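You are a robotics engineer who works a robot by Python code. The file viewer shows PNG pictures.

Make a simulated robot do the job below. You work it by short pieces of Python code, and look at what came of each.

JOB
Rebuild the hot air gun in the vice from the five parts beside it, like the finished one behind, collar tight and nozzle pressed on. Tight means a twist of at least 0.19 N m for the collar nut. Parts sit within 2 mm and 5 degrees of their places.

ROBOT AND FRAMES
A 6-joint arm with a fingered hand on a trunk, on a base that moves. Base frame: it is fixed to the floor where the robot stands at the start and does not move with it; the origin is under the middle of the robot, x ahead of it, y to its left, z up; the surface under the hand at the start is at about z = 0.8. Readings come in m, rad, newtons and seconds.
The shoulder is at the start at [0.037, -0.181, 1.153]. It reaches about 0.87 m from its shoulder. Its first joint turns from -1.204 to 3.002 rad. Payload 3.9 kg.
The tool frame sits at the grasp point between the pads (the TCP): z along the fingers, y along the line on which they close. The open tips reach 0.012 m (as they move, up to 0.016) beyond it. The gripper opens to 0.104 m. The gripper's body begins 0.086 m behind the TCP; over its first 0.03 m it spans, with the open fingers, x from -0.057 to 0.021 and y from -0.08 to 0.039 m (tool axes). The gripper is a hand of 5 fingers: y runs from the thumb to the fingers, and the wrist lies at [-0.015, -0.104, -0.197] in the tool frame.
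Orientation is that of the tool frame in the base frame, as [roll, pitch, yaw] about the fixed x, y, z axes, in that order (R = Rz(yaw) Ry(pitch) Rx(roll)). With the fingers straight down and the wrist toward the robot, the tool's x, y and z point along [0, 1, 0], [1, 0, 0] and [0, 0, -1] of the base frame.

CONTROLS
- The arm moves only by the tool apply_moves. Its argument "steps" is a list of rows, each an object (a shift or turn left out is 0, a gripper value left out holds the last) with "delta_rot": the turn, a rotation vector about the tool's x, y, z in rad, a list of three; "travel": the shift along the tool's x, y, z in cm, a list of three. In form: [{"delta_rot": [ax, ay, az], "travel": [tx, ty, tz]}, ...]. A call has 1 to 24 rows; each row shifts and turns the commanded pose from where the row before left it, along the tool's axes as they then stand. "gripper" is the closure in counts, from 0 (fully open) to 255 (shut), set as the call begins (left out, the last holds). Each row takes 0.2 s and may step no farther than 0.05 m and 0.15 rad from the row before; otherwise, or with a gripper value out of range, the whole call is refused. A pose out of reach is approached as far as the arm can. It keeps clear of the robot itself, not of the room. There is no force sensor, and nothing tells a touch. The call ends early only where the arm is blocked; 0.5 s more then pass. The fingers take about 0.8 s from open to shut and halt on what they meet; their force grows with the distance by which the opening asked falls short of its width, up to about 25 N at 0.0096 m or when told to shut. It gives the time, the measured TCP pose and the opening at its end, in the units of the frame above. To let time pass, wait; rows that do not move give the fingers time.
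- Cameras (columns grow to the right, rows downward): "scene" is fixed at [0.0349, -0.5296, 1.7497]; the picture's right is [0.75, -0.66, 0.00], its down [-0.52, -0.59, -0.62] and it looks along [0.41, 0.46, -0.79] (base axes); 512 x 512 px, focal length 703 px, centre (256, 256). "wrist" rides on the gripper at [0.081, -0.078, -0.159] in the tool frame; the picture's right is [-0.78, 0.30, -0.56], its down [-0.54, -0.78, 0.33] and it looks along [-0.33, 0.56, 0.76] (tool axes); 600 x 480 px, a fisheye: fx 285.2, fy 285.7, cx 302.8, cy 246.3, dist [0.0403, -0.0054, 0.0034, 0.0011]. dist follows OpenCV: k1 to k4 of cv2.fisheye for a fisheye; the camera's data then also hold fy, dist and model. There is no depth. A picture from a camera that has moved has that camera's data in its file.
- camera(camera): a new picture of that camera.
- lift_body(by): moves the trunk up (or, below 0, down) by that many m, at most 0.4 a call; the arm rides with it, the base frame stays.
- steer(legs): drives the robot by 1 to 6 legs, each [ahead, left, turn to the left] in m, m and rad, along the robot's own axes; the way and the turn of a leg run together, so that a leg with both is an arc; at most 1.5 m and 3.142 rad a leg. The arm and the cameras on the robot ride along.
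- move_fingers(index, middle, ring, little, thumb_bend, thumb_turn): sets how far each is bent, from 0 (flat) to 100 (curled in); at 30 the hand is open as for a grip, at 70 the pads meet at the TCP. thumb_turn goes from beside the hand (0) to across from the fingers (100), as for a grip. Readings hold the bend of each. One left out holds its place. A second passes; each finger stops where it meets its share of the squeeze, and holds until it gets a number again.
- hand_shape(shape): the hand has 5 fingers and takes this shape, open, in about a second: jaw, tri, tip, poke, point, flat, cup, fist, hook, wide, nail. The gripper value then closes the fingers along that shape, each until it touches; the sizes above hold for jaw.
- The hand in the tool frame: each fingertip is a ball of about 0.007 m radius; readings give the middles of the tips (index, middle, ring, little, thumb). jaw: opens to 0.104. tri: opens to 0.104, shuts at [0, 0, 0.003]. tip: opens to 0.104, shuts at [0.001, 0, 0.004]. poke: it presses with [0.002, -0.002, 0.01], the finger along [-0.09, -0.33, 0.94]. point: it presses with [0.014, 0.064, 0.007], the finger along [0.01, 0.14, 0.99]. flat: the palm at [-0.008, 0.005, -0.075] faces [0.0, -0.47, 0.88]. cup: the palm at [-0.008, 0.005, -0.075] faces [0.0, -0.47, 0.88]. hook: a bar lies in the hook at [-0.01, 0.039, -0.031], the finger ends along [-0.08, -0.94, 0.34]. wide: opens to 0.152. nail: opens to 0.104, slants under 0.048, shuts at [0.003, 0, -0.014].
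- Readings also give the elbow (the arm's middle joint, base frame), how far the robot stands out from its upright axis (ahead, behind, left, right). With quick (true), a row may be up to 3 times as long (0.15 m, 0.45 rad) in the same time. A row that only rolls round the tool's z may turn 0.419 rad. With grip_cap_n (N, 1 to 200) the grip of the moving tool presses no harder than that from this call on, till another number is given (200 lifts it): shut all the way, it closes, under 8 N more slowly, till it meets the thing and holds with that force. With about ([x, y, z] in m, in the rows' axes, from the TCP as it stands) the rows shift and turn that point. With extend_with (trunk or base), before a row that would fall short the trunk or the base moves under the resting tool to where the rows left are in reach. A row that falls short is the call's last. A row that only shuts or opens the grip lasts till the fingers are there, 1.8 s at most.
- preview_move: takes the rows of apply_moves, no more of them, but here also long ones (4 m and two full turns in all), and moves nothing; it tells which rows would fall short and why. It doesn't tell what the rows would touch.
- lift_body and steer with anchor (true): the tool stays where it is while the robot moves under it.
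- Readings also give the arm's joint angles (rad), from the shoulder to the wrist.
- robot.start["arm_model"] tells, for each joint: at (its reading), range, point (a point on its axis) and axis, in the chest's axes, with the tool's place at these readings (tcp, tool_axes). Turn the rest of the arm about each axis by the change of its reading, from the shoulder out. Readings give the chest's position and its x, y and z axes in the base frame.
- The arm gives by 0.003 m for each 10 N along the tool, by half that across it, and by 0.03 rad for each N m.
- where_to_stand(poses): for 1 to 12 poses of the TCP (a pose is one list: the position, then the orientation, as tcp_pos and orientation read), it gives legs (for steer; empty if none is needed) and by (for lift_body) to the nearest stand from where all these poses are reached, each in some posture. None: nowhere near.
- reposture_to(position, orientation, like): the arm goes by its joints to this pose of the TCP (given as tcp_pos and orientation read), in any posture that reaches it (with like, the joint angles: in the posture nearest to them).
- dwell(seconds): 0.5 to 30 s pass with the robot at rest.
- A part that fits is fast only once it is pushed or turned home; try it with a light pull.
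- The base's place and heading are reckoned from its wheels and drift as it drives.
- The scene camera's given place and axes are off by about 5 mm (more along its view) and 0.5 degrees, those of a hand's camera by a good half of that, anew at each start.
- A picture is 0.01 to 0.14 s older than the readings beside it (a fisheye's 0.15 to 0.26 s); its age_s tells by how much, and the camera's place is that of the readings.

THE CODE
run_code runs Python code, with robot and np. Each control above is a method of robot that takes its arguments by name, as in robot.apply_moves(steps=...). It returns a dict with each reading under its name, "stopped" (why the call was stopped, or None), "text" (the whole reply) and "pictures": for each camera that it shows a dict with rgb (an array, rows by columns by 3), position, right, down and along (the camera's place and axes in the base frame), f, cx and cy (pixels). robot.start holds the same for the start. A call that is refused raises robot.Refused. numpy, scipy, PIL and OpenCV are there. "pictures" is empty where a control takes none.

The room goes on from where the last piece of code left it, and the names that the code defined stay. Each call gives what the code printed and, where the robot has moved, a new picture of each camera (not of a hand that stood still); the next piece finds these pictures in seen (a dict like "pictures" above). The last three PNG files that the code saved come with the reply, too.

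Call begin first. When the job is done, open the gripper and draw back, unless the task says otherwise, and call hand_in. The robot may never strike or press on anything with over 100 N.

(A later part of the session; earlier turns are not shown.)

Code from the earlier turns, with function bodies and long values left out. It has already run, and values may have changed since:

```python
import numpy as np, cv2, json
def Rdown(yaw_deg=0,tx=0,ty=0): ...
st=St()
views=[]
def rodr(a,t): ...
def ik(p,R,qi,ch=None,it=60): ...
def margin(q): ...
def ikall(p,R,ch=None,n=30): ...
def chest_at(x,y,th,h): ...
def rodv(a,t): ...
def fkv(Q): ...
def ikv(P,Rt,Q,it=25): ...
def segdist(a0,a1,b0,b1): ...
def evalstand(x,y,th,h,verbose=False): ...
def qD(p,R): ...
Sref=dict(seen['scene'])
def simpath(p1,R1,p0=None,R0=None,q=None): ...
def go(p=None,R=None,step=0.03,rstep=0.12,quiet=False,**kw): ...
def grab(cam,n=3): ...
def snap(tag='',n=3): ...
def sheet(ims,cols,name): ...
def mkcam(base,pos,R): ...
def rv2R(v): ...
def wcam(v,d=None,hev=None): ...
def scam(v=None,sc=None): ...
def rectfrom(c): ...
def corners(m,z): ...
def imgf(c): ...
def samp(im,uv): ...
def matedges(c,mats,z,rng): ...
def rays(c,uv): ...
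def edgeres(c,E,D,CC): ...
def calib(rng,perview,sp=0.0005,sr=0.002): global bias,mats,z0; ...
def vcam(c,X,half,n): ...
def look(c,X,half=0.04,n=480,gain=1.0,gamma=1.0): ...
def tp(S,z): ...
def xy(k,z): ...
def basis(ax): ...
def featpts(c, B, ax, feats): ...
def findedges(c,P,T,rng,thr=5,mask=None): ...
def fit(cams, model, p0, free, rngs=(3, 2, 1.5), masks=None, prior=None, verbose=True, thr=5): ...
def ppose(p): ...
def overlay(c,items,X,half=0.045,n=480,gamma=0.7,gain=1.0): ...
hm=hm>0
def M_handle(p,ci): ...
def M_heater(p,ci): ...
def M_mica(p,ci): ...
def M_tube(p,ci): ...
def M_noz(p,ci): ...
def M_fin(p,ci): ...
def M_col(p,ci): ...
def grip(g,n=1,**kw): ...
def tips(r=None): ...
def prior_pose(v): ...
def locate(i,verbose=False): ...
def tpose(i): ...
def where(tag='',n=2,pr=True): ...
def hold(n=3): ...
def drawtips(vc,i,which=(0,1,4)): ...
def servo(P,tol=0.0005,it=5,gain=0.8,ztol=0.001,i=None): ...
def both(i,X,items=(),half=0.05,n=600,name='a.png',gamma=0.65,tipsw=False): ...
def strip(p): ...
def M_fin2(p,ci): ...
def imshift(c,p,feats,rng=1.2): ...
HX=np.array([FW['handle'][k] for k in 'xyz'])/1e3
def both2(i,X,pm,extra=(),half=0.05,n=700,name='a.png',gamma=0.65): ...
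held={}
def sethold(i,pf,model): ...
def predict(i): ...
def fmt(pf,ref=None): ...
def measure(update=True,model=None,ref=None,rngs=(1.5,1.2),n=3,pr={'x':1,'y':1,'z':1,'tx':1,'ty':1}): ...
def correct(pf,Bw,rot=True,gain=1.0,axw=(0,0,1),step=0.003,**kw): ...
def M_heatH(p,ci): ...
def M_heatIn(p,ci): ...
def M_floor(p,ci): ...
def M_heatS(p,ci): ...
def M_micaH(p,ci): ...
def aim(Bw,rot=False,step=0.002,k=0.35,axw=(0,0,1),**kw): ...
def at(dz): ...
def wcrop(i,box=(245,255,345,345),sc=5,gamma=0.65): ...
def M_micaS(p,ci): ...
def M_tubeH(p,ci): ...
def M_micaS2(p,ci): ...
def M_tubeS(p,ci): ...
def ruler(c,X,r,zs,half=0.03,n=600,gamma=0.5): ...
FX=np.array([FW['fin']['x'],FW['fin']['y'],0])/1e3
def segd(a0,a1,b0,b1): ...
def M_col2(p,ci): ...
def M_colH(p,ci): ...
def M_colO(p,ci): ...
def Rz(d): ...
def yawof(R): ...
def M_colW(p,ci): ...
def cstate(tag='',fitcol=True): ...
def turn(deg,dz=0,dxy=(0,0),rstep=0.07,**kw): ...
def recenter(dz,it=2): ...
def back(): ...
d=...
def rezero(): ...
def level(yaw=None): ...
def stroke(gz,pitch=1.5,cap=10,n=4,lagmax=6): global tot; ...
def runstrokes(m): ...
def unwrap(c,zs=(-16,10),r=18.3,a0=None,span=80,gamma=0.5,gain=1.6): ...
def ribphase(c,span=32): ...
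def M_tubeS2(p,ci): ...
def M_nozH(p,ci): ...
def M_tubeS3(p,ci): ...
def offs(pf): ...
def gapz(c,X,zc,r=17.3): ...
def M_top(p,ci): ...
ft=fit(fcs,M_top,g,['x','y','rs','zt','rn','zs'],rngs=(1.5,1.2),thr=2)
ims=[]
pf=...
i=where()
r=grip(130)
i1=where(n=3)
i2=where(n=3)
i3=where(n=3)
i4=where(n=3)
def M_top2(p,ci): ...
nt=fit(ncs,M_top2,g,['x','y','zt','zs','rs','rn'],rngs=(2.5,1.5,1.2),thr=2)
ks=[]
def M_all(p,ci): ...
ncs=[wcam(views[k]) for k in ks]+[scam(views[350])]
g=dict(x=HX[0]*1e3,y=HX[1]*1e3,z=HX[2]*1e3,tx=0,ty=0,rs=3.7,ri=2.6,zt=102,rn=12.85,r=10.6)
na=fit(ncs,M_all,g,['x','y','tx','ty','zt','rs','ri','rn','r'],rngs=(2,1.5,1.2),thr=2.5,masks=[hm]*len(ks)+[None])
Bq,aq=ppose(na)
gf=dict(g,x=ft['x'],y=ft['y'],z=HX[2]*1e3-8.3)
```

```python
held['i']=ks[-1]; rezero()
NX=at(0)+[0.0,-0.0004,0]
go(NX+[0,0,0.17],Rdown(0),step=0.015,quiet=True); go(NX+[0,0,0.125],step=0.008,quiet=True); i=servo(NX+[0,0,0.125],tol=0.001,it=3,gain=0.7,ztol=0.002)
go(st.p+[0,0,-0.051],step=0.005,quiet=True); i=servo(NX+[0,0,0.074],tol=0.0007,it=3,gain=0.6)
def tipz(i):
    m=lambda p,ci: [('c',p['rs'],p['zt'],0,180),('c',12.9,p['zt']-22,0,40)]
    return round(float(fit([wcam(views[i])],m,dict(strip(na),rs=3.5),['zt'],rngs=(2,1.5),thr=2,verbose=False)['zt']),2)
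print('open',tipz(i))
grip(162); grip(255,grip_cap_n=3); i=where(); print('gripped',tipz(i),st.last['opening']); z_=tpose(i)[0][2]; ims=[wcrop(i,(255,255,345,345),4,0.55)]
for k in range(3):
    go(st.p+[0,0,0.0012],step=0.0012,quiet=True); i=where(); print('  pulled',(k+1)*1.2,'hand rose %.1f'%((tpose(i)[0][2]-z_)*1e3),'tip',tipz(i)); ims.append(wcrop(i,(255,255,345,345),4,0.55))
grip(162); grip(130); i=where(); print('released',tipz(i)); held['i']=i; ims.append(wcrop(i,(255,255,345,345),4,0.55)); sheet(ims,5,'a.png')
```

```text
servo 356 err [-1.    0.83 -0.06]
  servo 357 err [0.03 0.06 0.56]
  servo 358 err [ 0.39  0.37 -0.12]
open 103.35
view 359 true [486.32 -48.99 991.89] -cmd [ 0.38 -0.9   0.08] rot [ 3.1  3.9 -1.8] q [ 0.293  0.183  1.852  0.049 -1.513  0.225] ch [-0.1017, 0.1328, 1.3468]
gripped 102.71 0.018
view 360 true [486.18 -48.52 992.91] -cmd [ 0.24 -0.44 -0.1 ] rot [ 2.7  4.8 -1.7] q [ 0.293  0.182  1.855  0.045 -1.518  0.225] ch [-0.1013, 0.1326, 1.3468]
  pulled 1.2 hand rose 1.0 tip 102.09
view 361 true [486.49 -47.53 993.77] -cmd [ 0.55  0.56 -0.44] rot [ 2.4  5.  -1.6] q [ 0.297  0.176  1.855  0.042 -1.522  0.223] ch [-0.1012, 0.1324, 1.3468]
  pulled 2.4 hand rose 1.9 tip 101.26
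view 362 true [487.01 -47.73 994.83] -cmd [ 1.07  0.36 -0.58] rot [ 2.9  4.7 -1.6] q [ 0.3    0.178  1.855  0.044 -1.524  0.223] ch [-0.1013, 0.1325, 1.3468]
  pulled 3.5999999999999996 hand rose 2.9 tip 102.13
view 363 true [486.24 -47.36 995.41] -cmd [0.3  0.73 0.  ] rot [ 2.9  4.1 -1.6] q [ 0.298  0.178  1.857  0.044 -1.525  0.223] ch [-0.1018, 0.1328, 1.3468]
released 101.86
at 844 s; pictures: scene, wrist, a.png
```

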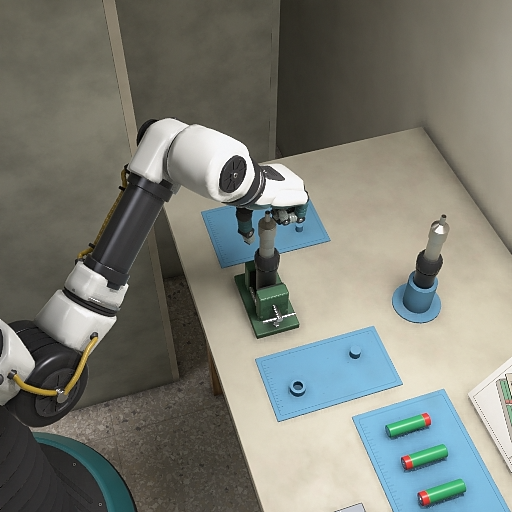

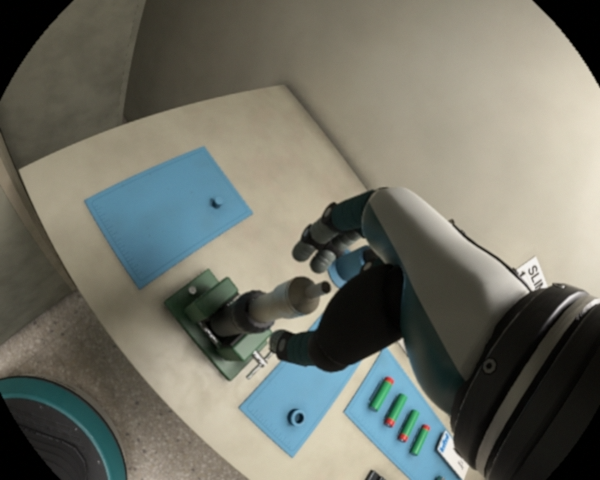

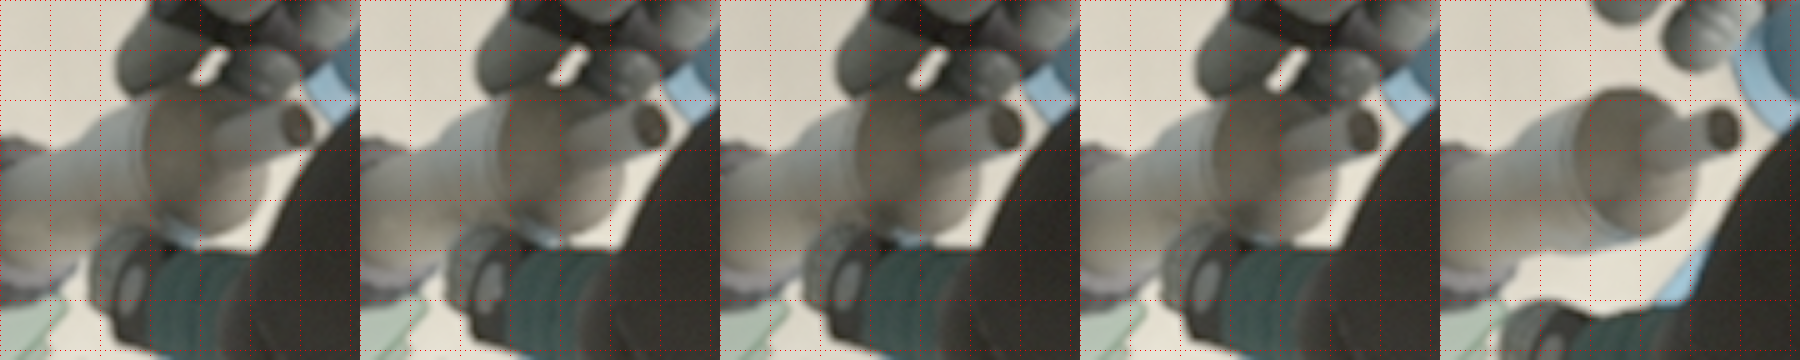

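```python
rezero(); go(at(165),Rdown(0),step=0.01,quiet=True); grip(0,grip_cap_n=200)
go([0.46,-0.15,1.12],step=0.02,quiet=True); i1=where(n=3)
go([0.46,-0.21,1.17],Rdown(10),step=0.02,quiet=True); robot.dwell(seconds=2); i2=where(n=4)
nb=fit([wcam(views[i1]),wcam(views[i2]),scam(views[i2])],M_all,strip(na),['x','y','tx','ty','zt'],rngs=(1.5,1.2),thr=2.5,masks=[hm,hm,None]); print(fmt(nb))
A=imgf(Sref);Bq=imgf(views[i2]['S']); d=np.clip(np.abs(A-Bq).max(2)*4,0,255).astype(np.uint8)
sheet([Sref['rgb'],views[i2]['S']['rgb'],np.dstack([d]*3)],3,'a.png')
sheet([views[4]['W']['rgb'],views[i2]['W']['rgb']],2,'b.png'); print(st.last['text'])
```

```text
view 364 true [ 459.37 -149.74 1121.28] -cmd [-0.63  0.26  1.28] rot [-1.7 -2.9 -0.3] q [ 0.281  0.819  2.115  0.634 -1.651  0.545] ch [-0.102, 0.1311, 1.3472]
Traceback (most recent call last):
  File "code94", line 4, in <module>
    go([0.46,-0.21,1.17],Rdown(10),step=0.02,quiet=True); robot.dwell(seconds=2); i2=where(n=4)
    ~~^^^^^^^^^^^^^^^^^^^^^^^^^^^^^^^^^^^^^^^^^^^^^^^^^^
  File "code12", line 14, in go
    if mm<0.03 or em>1e-3 or jump>0.45: raise RuntimeError(f'path bad: margin {mm:.3f} err {em:.4f} jump {jump:.2f} q {q}')
                                        ^^^^^^^^^^^^^^^^^^^^^^^^^^^^^^^^^^^^^^^^^^^^^^^^^^^^^^^^^^^^^^^^^^^^^^^^^^^^^^^^^^^
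RuntimeError: path bad: margin 0.419 err 0.0177 jump 0.20 q [ 0.0262  1.5416  0.      2.0276  1.2413 -1.0431  0.5565]
at 849 s; pictures: scene, wrist
```

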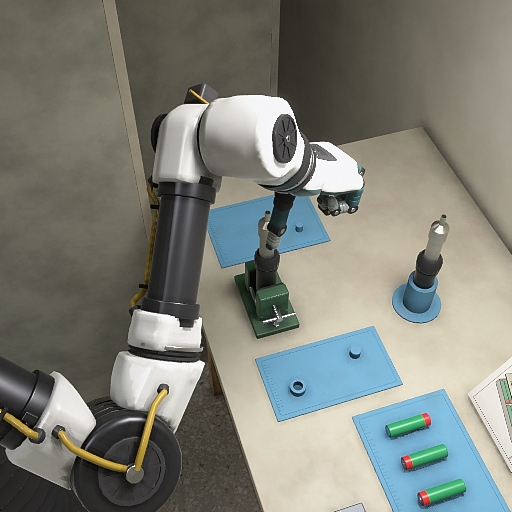

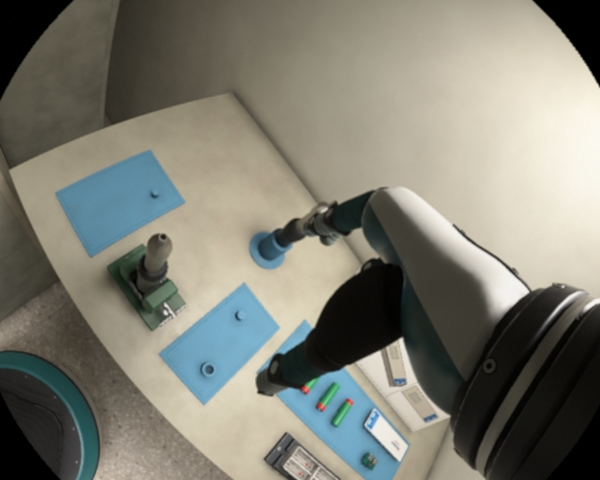

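```python
go([0.49,-0.17,1.17],Rdown(0),step=0.02,quiet=True); go([0.48,-0.21,1.22],step=0.02,quiet=True); robot.dwell(seconds=2); i2=where(n=4)
nb=fit([wcam(views[i1]),wcam(views[i2]),scam(views[i2])],M_all,strip(na),['x','y','tx','ty','zt'],rngs=(1.5,1.2),thr=2.5,masks=[hm,hm,None]); print(fmt(nb))
A=imgf(Sref);Bq=imgf(views[i2]['S']); d=np.clip(np.abs(A-Bq).max(2)*4,0,255).astype(np.uint8)
sheet([Sref['rgb'],views[i2]['S']['rgb'],np.dstack([d]*3)],3,'a.png')
sheet([views[4]['W']['rgb'],views[i2]['W']['rgb']],2,'b.png'); print(st.last['opening'],st.last['tcp_pos'])
```

```text
view 365 true [ 480.59 -210.84 1222.1 ] -cmd [ 0.59 -0.84  2.1 ] rot [-2.3 -1.9 -0.6] q [ 0.543  1.018  1.958  0.895 -1.723  0.476] ch [-0.1007, 0.1307, 1.3472]
x=484.58(0.31) y=-49.02(0.21) tx=0.71(0.22) ty=0.62(0.15) zt=103.14(0.32) | [(98, 0.25), (96, 0.48), (99, 0.22)]
dx -2.06 dy -0.75 dz 0.00 tx 0.71 ty 0.62
0.1029 [0.4814, -0.2121, 1.2215]
at 854 s; pictures: scene, wrist, a.png, b.png
```

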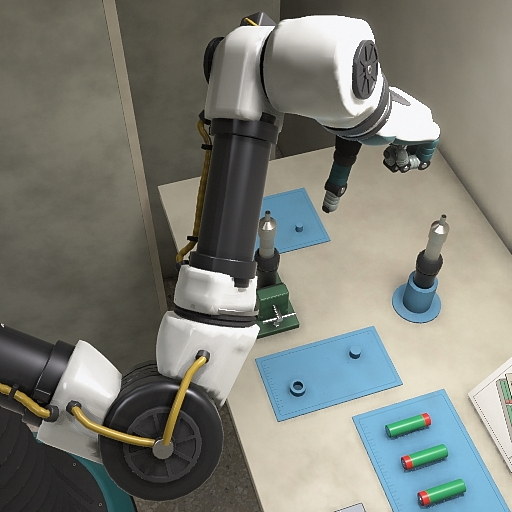

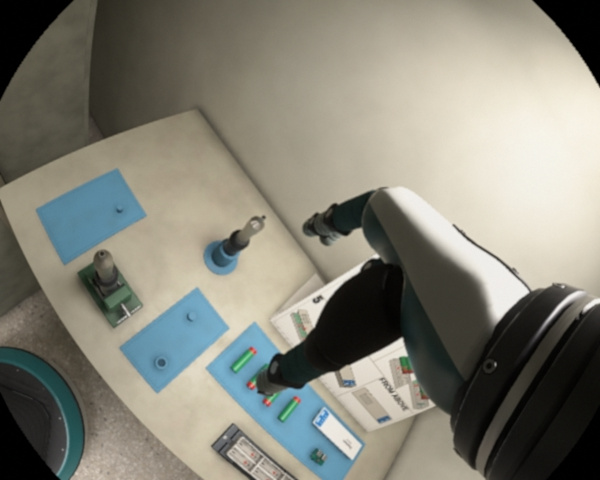

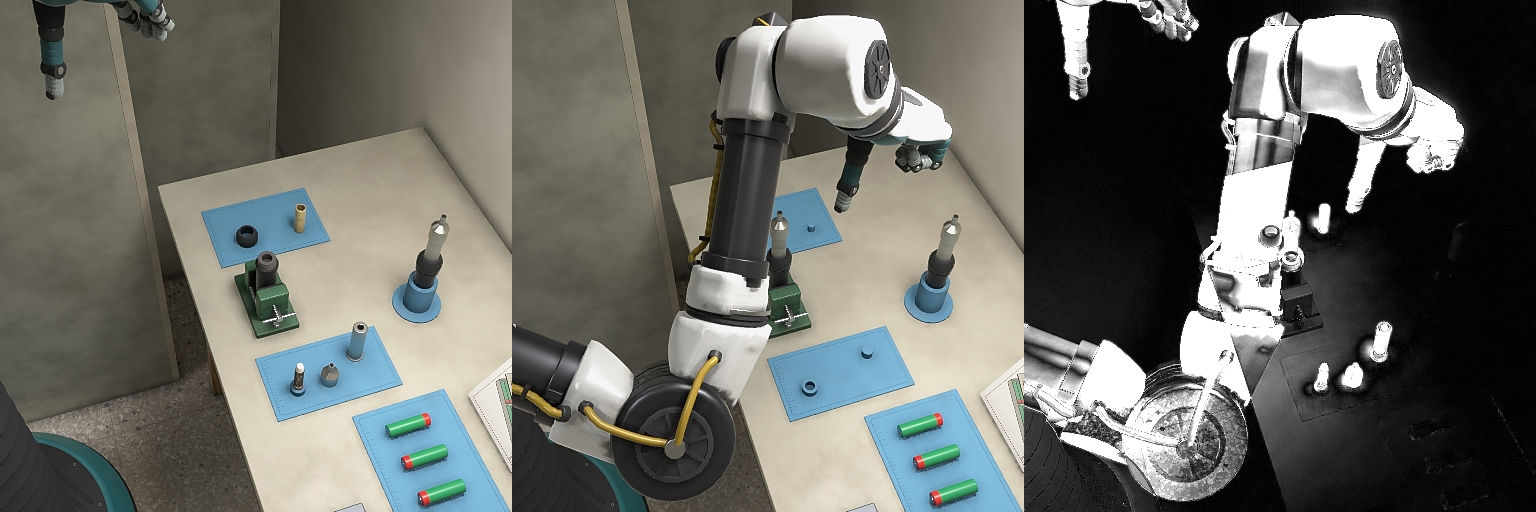

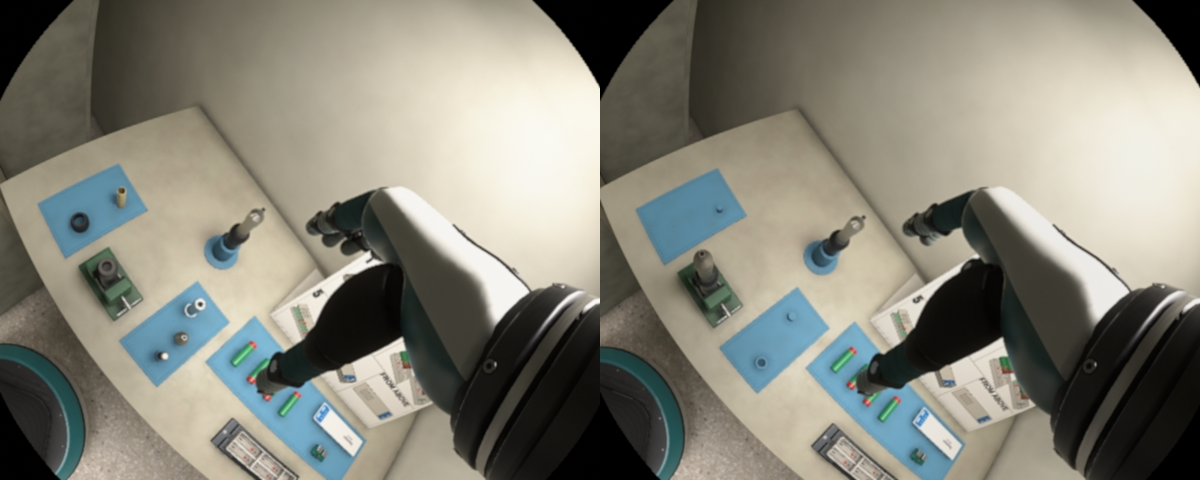

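```python
ka=ks[-1]
for k in (ka,i2): print(k,'image shift px',imshift(scam(views[k]),na,M_all(na,0))[:2])
pa=imgf(views[ka]['S'])[205:275,259:285].mean(2).astype(np.float32); pb=imgf(views[i2]['S'])[205:275,259:285].mean(2).astype(np.float32)
print(cv2.findTransformECC(pa,pb,np.eye(2,3,dtype=np.float32),cv2.MOTION_TRANSLATION))
sheet([look(scam(views[k]),at(45),0.06,500)['rgb'] for k in (ka,i2)]+[look(scam(views[i2]),FX+[0,0,HX[2]+0.045-0.0083],0.06,500)['rgb']],3,'a.png')
```

```text
355 image shift px [0.0501 0.2662]
365 image shift px [-0.7435  0.3744]
(0.9634022114783569, array([[ 1.    ,  0.    , -0.4081],
       [ 0.    ,  1.    ,  0.1796]], dtype=float32))
at 854 s; pictures: a.png
```

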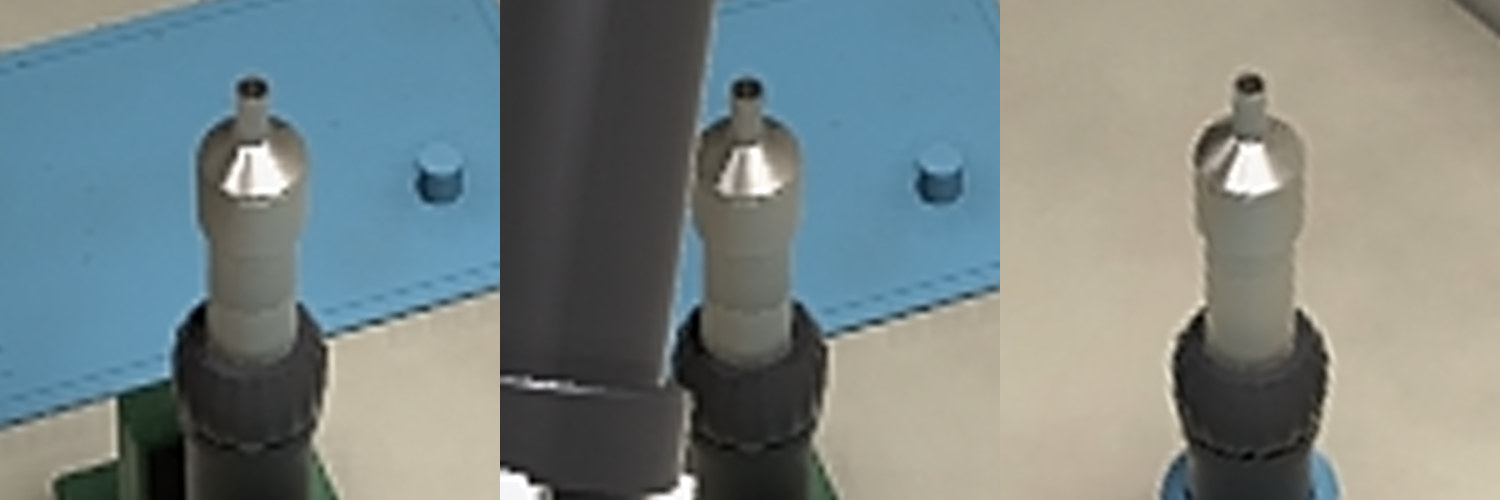

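```python
def survey():
    ks=[]
    for P,Rr in [([0.47,-0.19,1.08],Rdown(35)),([0.45,-0.21,1.03],Rdown(55)),([0.47,-0.19,1.08],Rdown(35)),([0.47,-0.10,1.10],Rdown(0)),([HX[0],HX[1],1.07],Rdown(0))]:
        go(P,Rr,step=0.02,quiet=True); ks.append(where(n=3,pr=False))
    held['i']=ks[-1]
    cs=[wcam(views[k]) for k in ks]+[scam(views[ks[-1]])]
    q=fit(cs,M_all,strip(na),['x','y','tx','ty','zt'],rngs=(2,1.5,1.2),thr=2.5,masks=[hm]*len(ks)+[None]); B_,a_=ppose(q)
    print('foot',np.round((B_-HX)*1000,2),'mid',np.round((B_+a_*0.04-HX)*1000,2),'nozzle',np.round((B_+a_*0.07-HX)*1000,2))
    sheet([overlay(c,[(q,M_all(q,k))],at(55),0.055,500)[:,100:400] for k,c in enumerate(cs)],6,'a.png'); return q
held['i']=i2; rezero(); go([0.49,-0.17,1.17],Rdown(0),step=0.02,quiet=True); grip(130); go([0.48,-0.16,1.11],step=0.02,quiet=True)
q1=survey()
```

```text
x=485.82(0.10) y=-47.79(0.10) tx=-0.08(0.07) ty=-0.03(0.07) zt=103.00(0.08) | [(99, 0.13), (102, 0.2), (98, 0.14), (89, 0.2), (81, 0.21), (99, 0.15)]
foot [-0.82  0.48  0.  ] mid [-0.88  0.45 40.  ] nozzle [-0.91  0.43 70.  ]
at 867 s; pictures: scene, wrist, a.png
```

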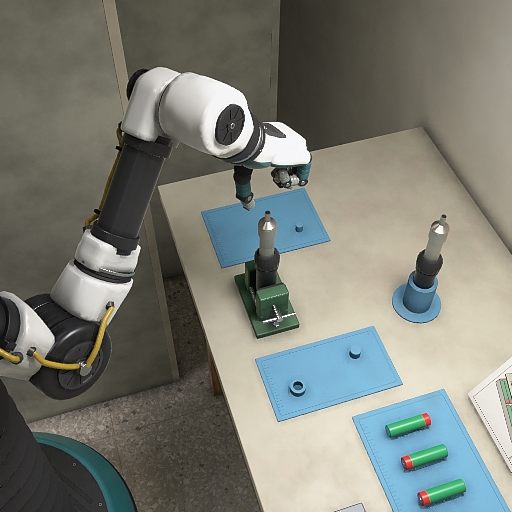

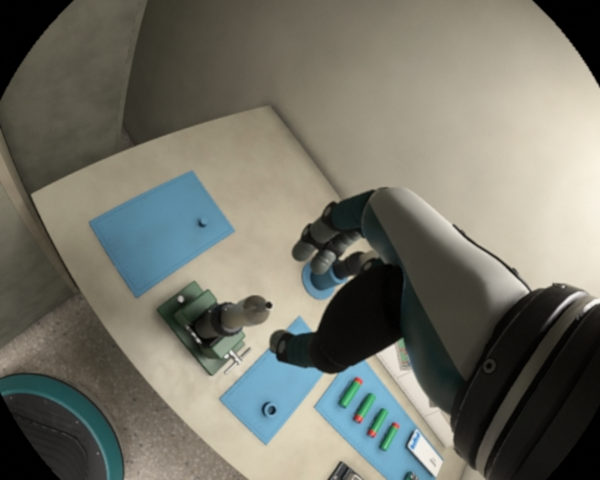

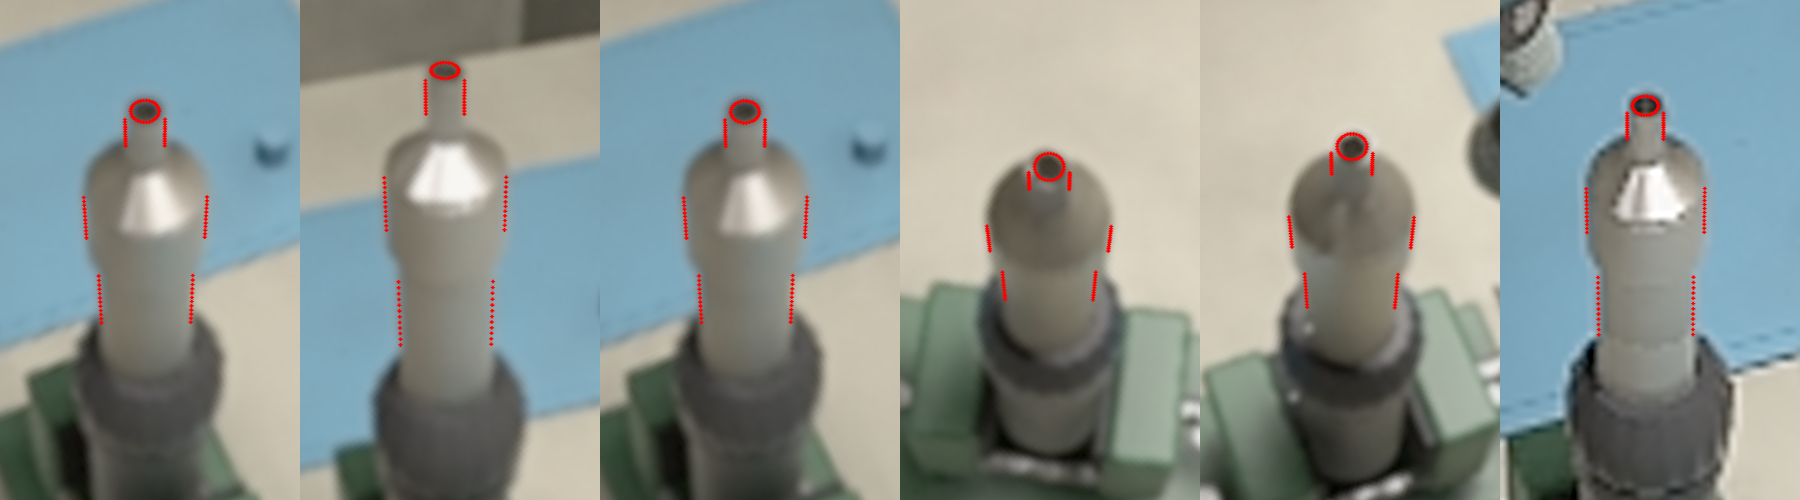

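```python
rezero(); NX=at(0)+[0.0006,0.0003,0]
go(NX+[0,0,0.125],Rdown(0),step=0.008,quiet=True); i=servo(NX+[0,0,0.125],tol=0.001,it=3,gain=0.7,ztol=0.002)
go(st.p+[0,0,-0.049],step=0.005,quiet=True); i=servo(NX+[0,0,0.076],tol=0.0006,it=4,gain=0.6)
def tubexy(i):
    m=lambda p,ci: [('s',p['r'],24,p['r'],44)] if ci==0 else [('s',p['r'],24,p['r'],46)]
    q=fit([wcam(views[i]),scam(views[i])],m,dict(strip(q1),tx=0,ty=0),['x','y'],rngs=(2,1.5,1.2),thr=2.5,verbose=False); return np.array([q['x'],q['y']])-HX[:2]*1e3
print('open',tubexy(i))
grip(162); grip(255,grip_cap_n=6); grip(255,n=2,grip_cap_n=20); i=where(); e=tubexy(i); print('gripped',e)
for k in range(4):
    if np.linalg.norm(e)<0.4: break
    go(st.p-np.r_[e*0.8,0]/1e3,quiet=True); i=where(); e=tubexy(i); print('  off',e)
lag0=(tpose(i)[0]-st.p)[2]
for k in range(3):
    go(st.p+[0,0,-0.003],step=0.001,quiet=True); i=where(); print('  press',tubexy(i),'give',round((tpose(i)[0]-st.p)[2]*1e3-lag0*1e3,1))
go(st.p+[0,0,0.0075],step=0.002,quiet=True); i=where(); print('eased',tubexy(i))
grip(165); grip(130); i=where(); held['i']=i; print('released',tubexy(i))
```

```text
servo 371 err [-0.69 -1.98 -0.76]
  servo 372 err [-1.25 -0.09 -0.02]
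  servo 373 err [ 0.07  0.27 -0.21]
  servo 374 err [-1.3   1.34  0.69]
  servo 375 err [-0.23  0.67  0.11]
  servo 376 err [ 0.21 -0.8  -0.53]
  servo 377 err [-0.19  0.3   0.94]
open [-0.7773  0.5637]
view 378 true [487.26 -48.26 992.88] -cmd [ 2.17  0.44 -0.59] rot [-0.9  1.4 -4.4] q [ 0.297  0.176  1.848  0.037 -1.513  0.223] ch [-0.0994, 0.1332, 1.347]
gripped [0.4273 0.5918]
view 379 true [487.33 -48.32 992.94] -cmd [ 2.59  0.85 -0.52] rot [-0.8  2.  -4.3] q [ 0.297  0.176  1.85   0.038 -1.513  0.223] ch [-0.0993, 0.1333, 1.347]
  off [0.4748 0.6006]
view 380 true [486.37 -48.91 993.01] -cmd [ 2.    0.74 -0.46] rot [-1.3  1.5 -4. ] q [ 0.293  0.178  1.855  0.038 -1.515  0.223] ch [-0.099, 0.1333, 1.347]
  off [-0.5241 -0.1687]
view 381 true [486.47 -48.86 992.86] -cmd [ 1.68  0.66 -0.61] rot [-0.8  0.8 -3.6] q [ 0.293  0.18   1.852  0.04  -1.513  0.225] ch [-0.0994, 0.1335, 1.347]
  off [-0.5595 -0.1775]
view 382 true [486.73 -49.   992.79] -cmd [ 1.49  0.38 -0.68] rot [-0.7  1.9 -4. ] q [ 0.293  0.18   1.852  0.04  -1.513  0.225] ch [-0.101, 0.1328, 1.3463]
  off [-0.541  -0.2674]
view 383 true [486.87 -49.4  992.8 ] -cmd [ 1.64 -0.02  2.33] rot [ 0.1  0.5 -4. ] q [ 0.293  0.183  1.852  0.045 -1.511  0.227] ch [-0.1013, 0.1334, 1.3463]
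  press [-0.4631 -0.5338] give 3.0
view 384 true [487.12 -48.97 992.15] -cmd [1.89 0.4  4.68] rot [ 0.5 -6.6 -6.1] q [ 0.291  0.182  1.848  0.04  -1.499  0.229] ch [-0.1021, 0.133, 1.3471]
  press [-0.2526 -0.4884] give 5.4
view 385 true [487.32 -48.79 991.86] -cmd [2.09 0.59 7.39] rot [ 0.3 -8.5 -6.3] q [ 0.29   0.18   1.847  0.038 -1.496  0.229] ch [-0.1034, 0.1346, 1.3466]
  press [-0.1505 -0.4323] give 8.1
view 386 true [487.25 -49.11 992.79] -cmd [2.01 0.27 0.82] rot [ 0.7  0.5 -5.7] q [ 0.293  0.182  1.85   0.042 -1.51   0.227] ch [-0.1011, 0.1329, 1.3473]
eased [-0.2165 -0.5708]
view 387 true [487.41 -49.46 992.62] -cmd [ 2.17 -0.09  0.65] rot [ 0.6  0.4 -4.8] q [ 0.293  0.182  1.85   0.042 -1.51   0.227] ch [-0.1012, 0.133, 1.3467]
released [-0.3804 -0.2665]
at 893 s; pictures: scene, wrist
```

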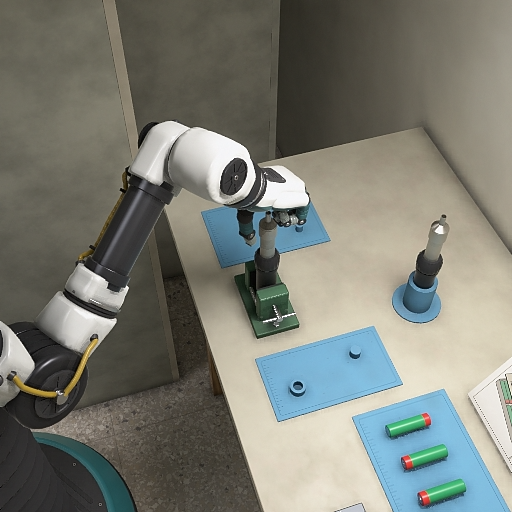

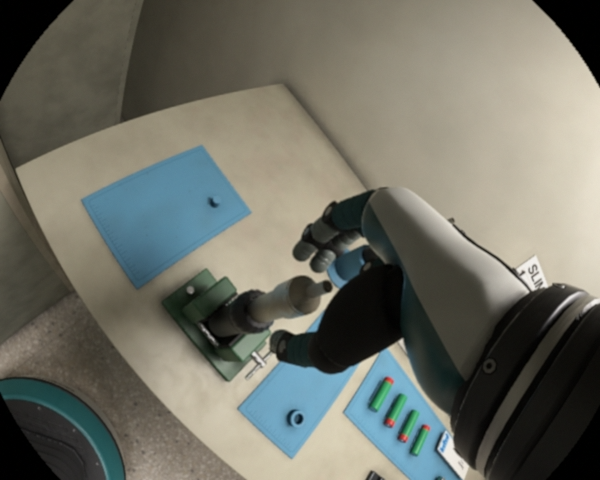

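```python
rezero(); r=go(at(165),Rdown(0),step=0.01,quiet=True)
r=robot.dwell(seconds=0.5)
print(r['text'])
```

```text
time: 896.1
tcp_pos: [0.4859, -0.0471, 1.0841]
orientation: [3.141, 0.002, 1.568]
opening: 0.049
shape: tri
bend: [50.0, 50.0, 95.0, 96.0, 52.0, 100.0]
fingertips: [[0.0081, 0.0324, 0.0042], [-0.008, 0.0324, 0.0044], [-0.0249, -0.0076, -0.055], [-0.0375, -0.0074, -0.0623], [-0.0001, -0.0327, 0.003]]
joint angles: [0.456, 0.195, 0.0, 1.962, 0.065, -1.78, 0.216]
elbow: [0.1529, -0.0605, 1.069]
trunk travel left (down, up): [-0.45, 0.007]
robot x, y, heading: [-0.0708, 0.142, 0.21]
stands out: [0.572, 0.313, 0.288, 0.366]
chest position: [-0.1009, 0.133, 1.3467]
chest axes: [[0.9785, 0.2062, -0.0013], [-0.2062, 0.9785, 0.0025], [0.0018, -0.0022, 1.0]]
at 896 s; pictures: scene, wrist
```

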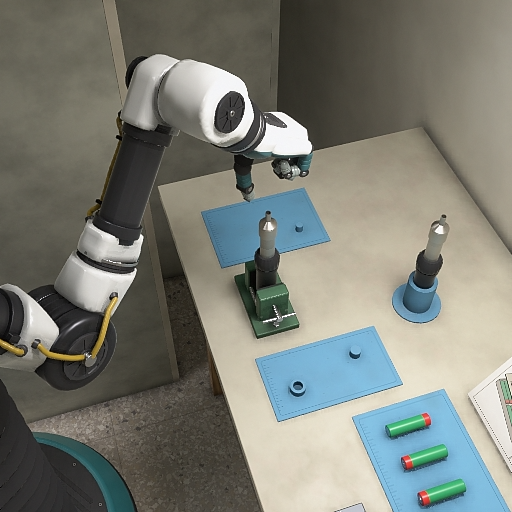

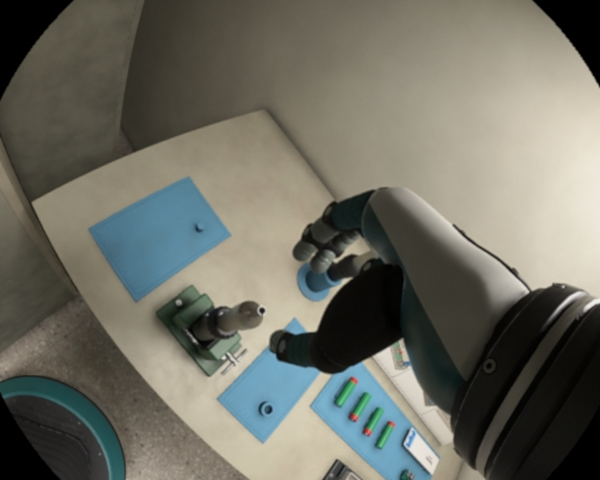

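```python
grip(0,grip_cap_n=200)
go([0.46,-0.15,1.12],step=0.02); go([0.49,-0.17,1.17],Rdown(0),step=0.02); go([0.48,-0.21,1.22],step=0.02)
r=robot.dwell(seconds=2)
print(r['text'])
from PIL import Image
p=robot.camera(camera='scene')['pictures']['scene']['rgb']
a=Image.fromarray(p[195:345,220:320]).resize((600,900),Image.BICUBIC)
b=Image.fromarray(p[195:345,375:475]).resize((600,900),Image.BICUBIC)
im=Image.new('RGB',(1200,900)); im.paste(a,(0,0)); im.paste(b,(600,0)); im.save('final_cmp.png')
s=robot.start['pictures']['scene']['rgb']
im=Image.new('RGB',(1024,512)); im.paste(Image.fromarray(s),(0,0)); im.paste(Image.fromarray(p),(512,0)); im=im.resize((1536,768),Image.BICUBIC); im.save('final_start.png')
```

```text
t 899.0 p [ 0.4594 -0.15    1.1191] err_mm [-0.6  0.  -0.9] rot_err [-0.002  -0.0026 -0.0028] open 0.1033 stop None
t 900.1 p [ 0.4878 -0.1727  1.1683] err_mm [-2.2 -2.7 -1.7] rot_err [ 0.002   0.0006 -0.0018] open 0.1033 stop None
t 902.0 p [ 0.4791 -0.2118  1.2173] err_mm [-0.9 -1.8 -2.7] rot_err [-0.     -0.0006 -0.0018] open 0.1033 stop None
time: 904.0
tcp_pos: [0.4792, -0.212, 1.2174]
orientation: [-3.141, -0.001, 1.567]
opening: 0.1033
shape: tri
bend: [31.0, 30.0, 95.0, 96.0, 30.0, 97.0]
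fingertips: [[0.0081, 0.0574, 0.0037], [-0.0089, 0.059, 0.0041], [-0.0249, -0.0076, -0.055], [-0.0375, -0.0074, -0.0623], [0.0002, -0.06, 0.0018]]
joint angles: [0.525, 1.028, 0.0, 1.967, 0.901, -1.709, 0.49]
elbow: [0.1413, -0.2886, 1.2127]
trunk travel left (down, up): [-0.45, 0.007]
robot x, y, heading: [-0.0708, 0.142, 0.21]
stands out: [0.542, 0.313, 0.288, 0.546]
chest position: [-0.1007, 0.1312, 1.3474]
chest axes: [[0.9785, 0.2062, -0.0009], [-0.2062, 0.9785, 0.0039], [0.0017, -0.0036, 1.0]]
at 904 s; pictures: scene, wrist, final_cmp.png, final_start.png
```

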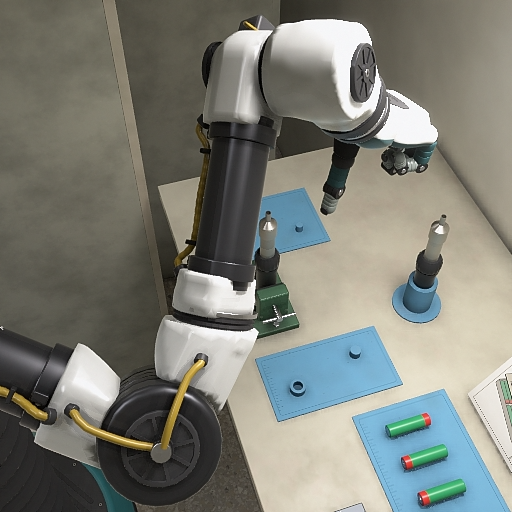

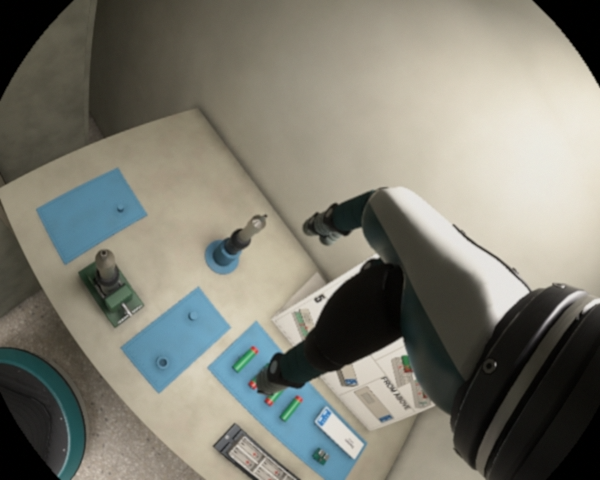

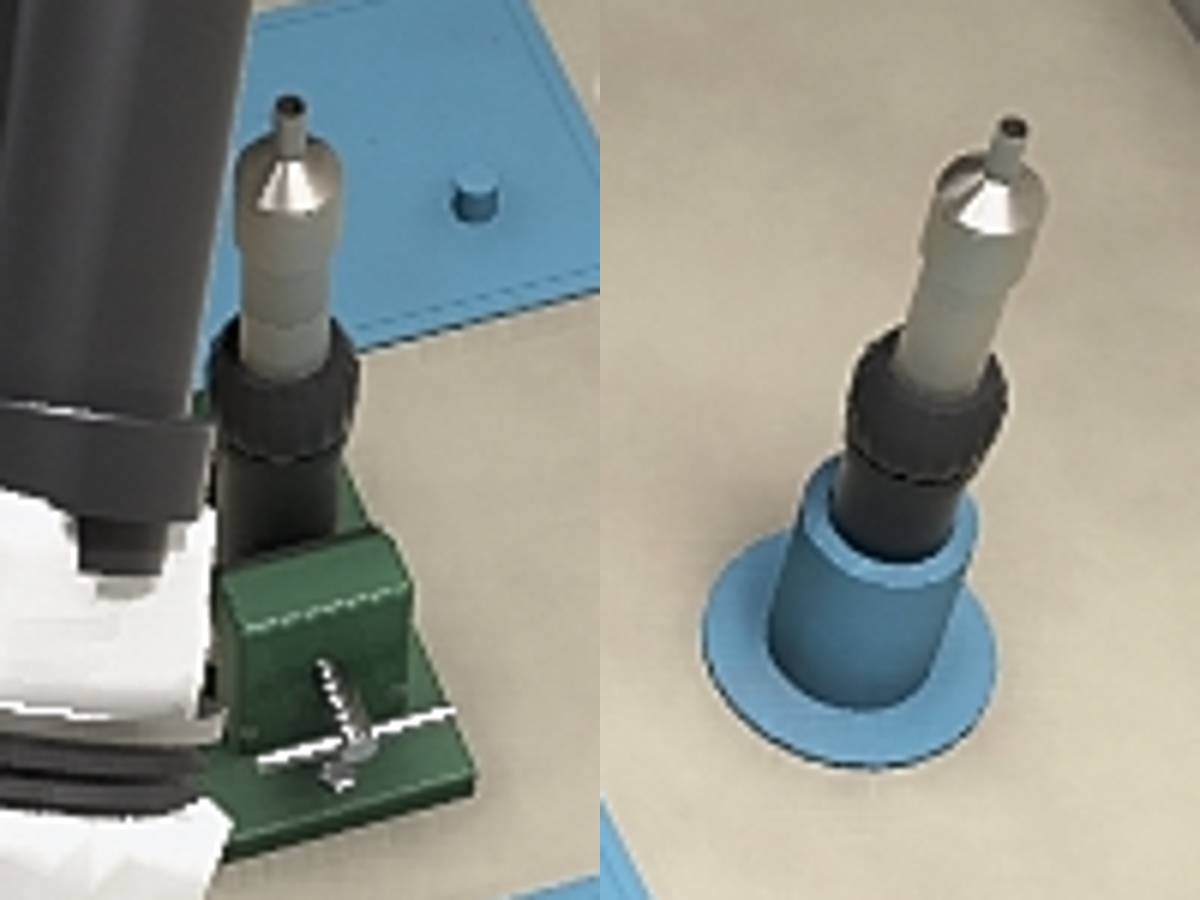

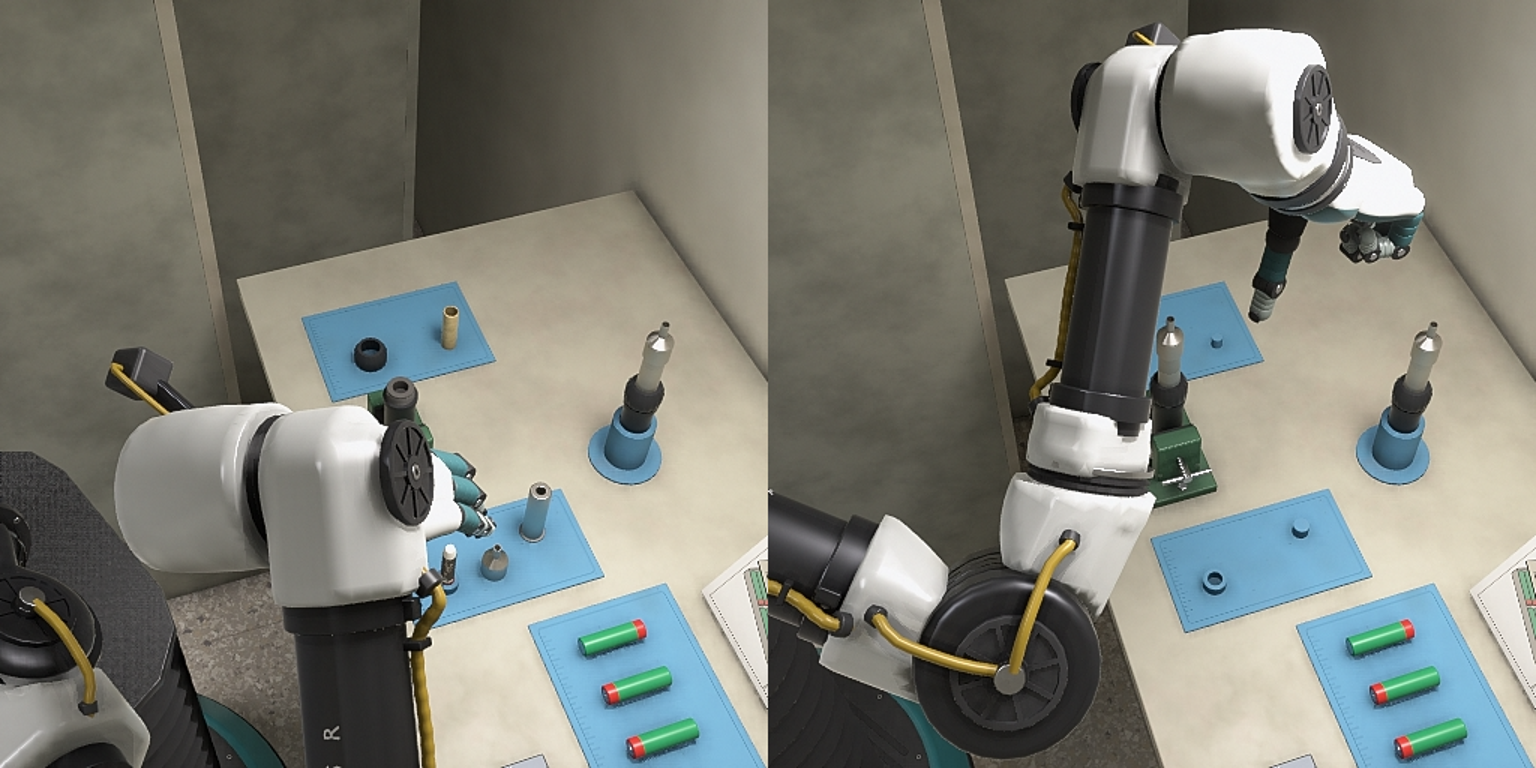

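Request:
hand_in()

```text
Handed in.
```

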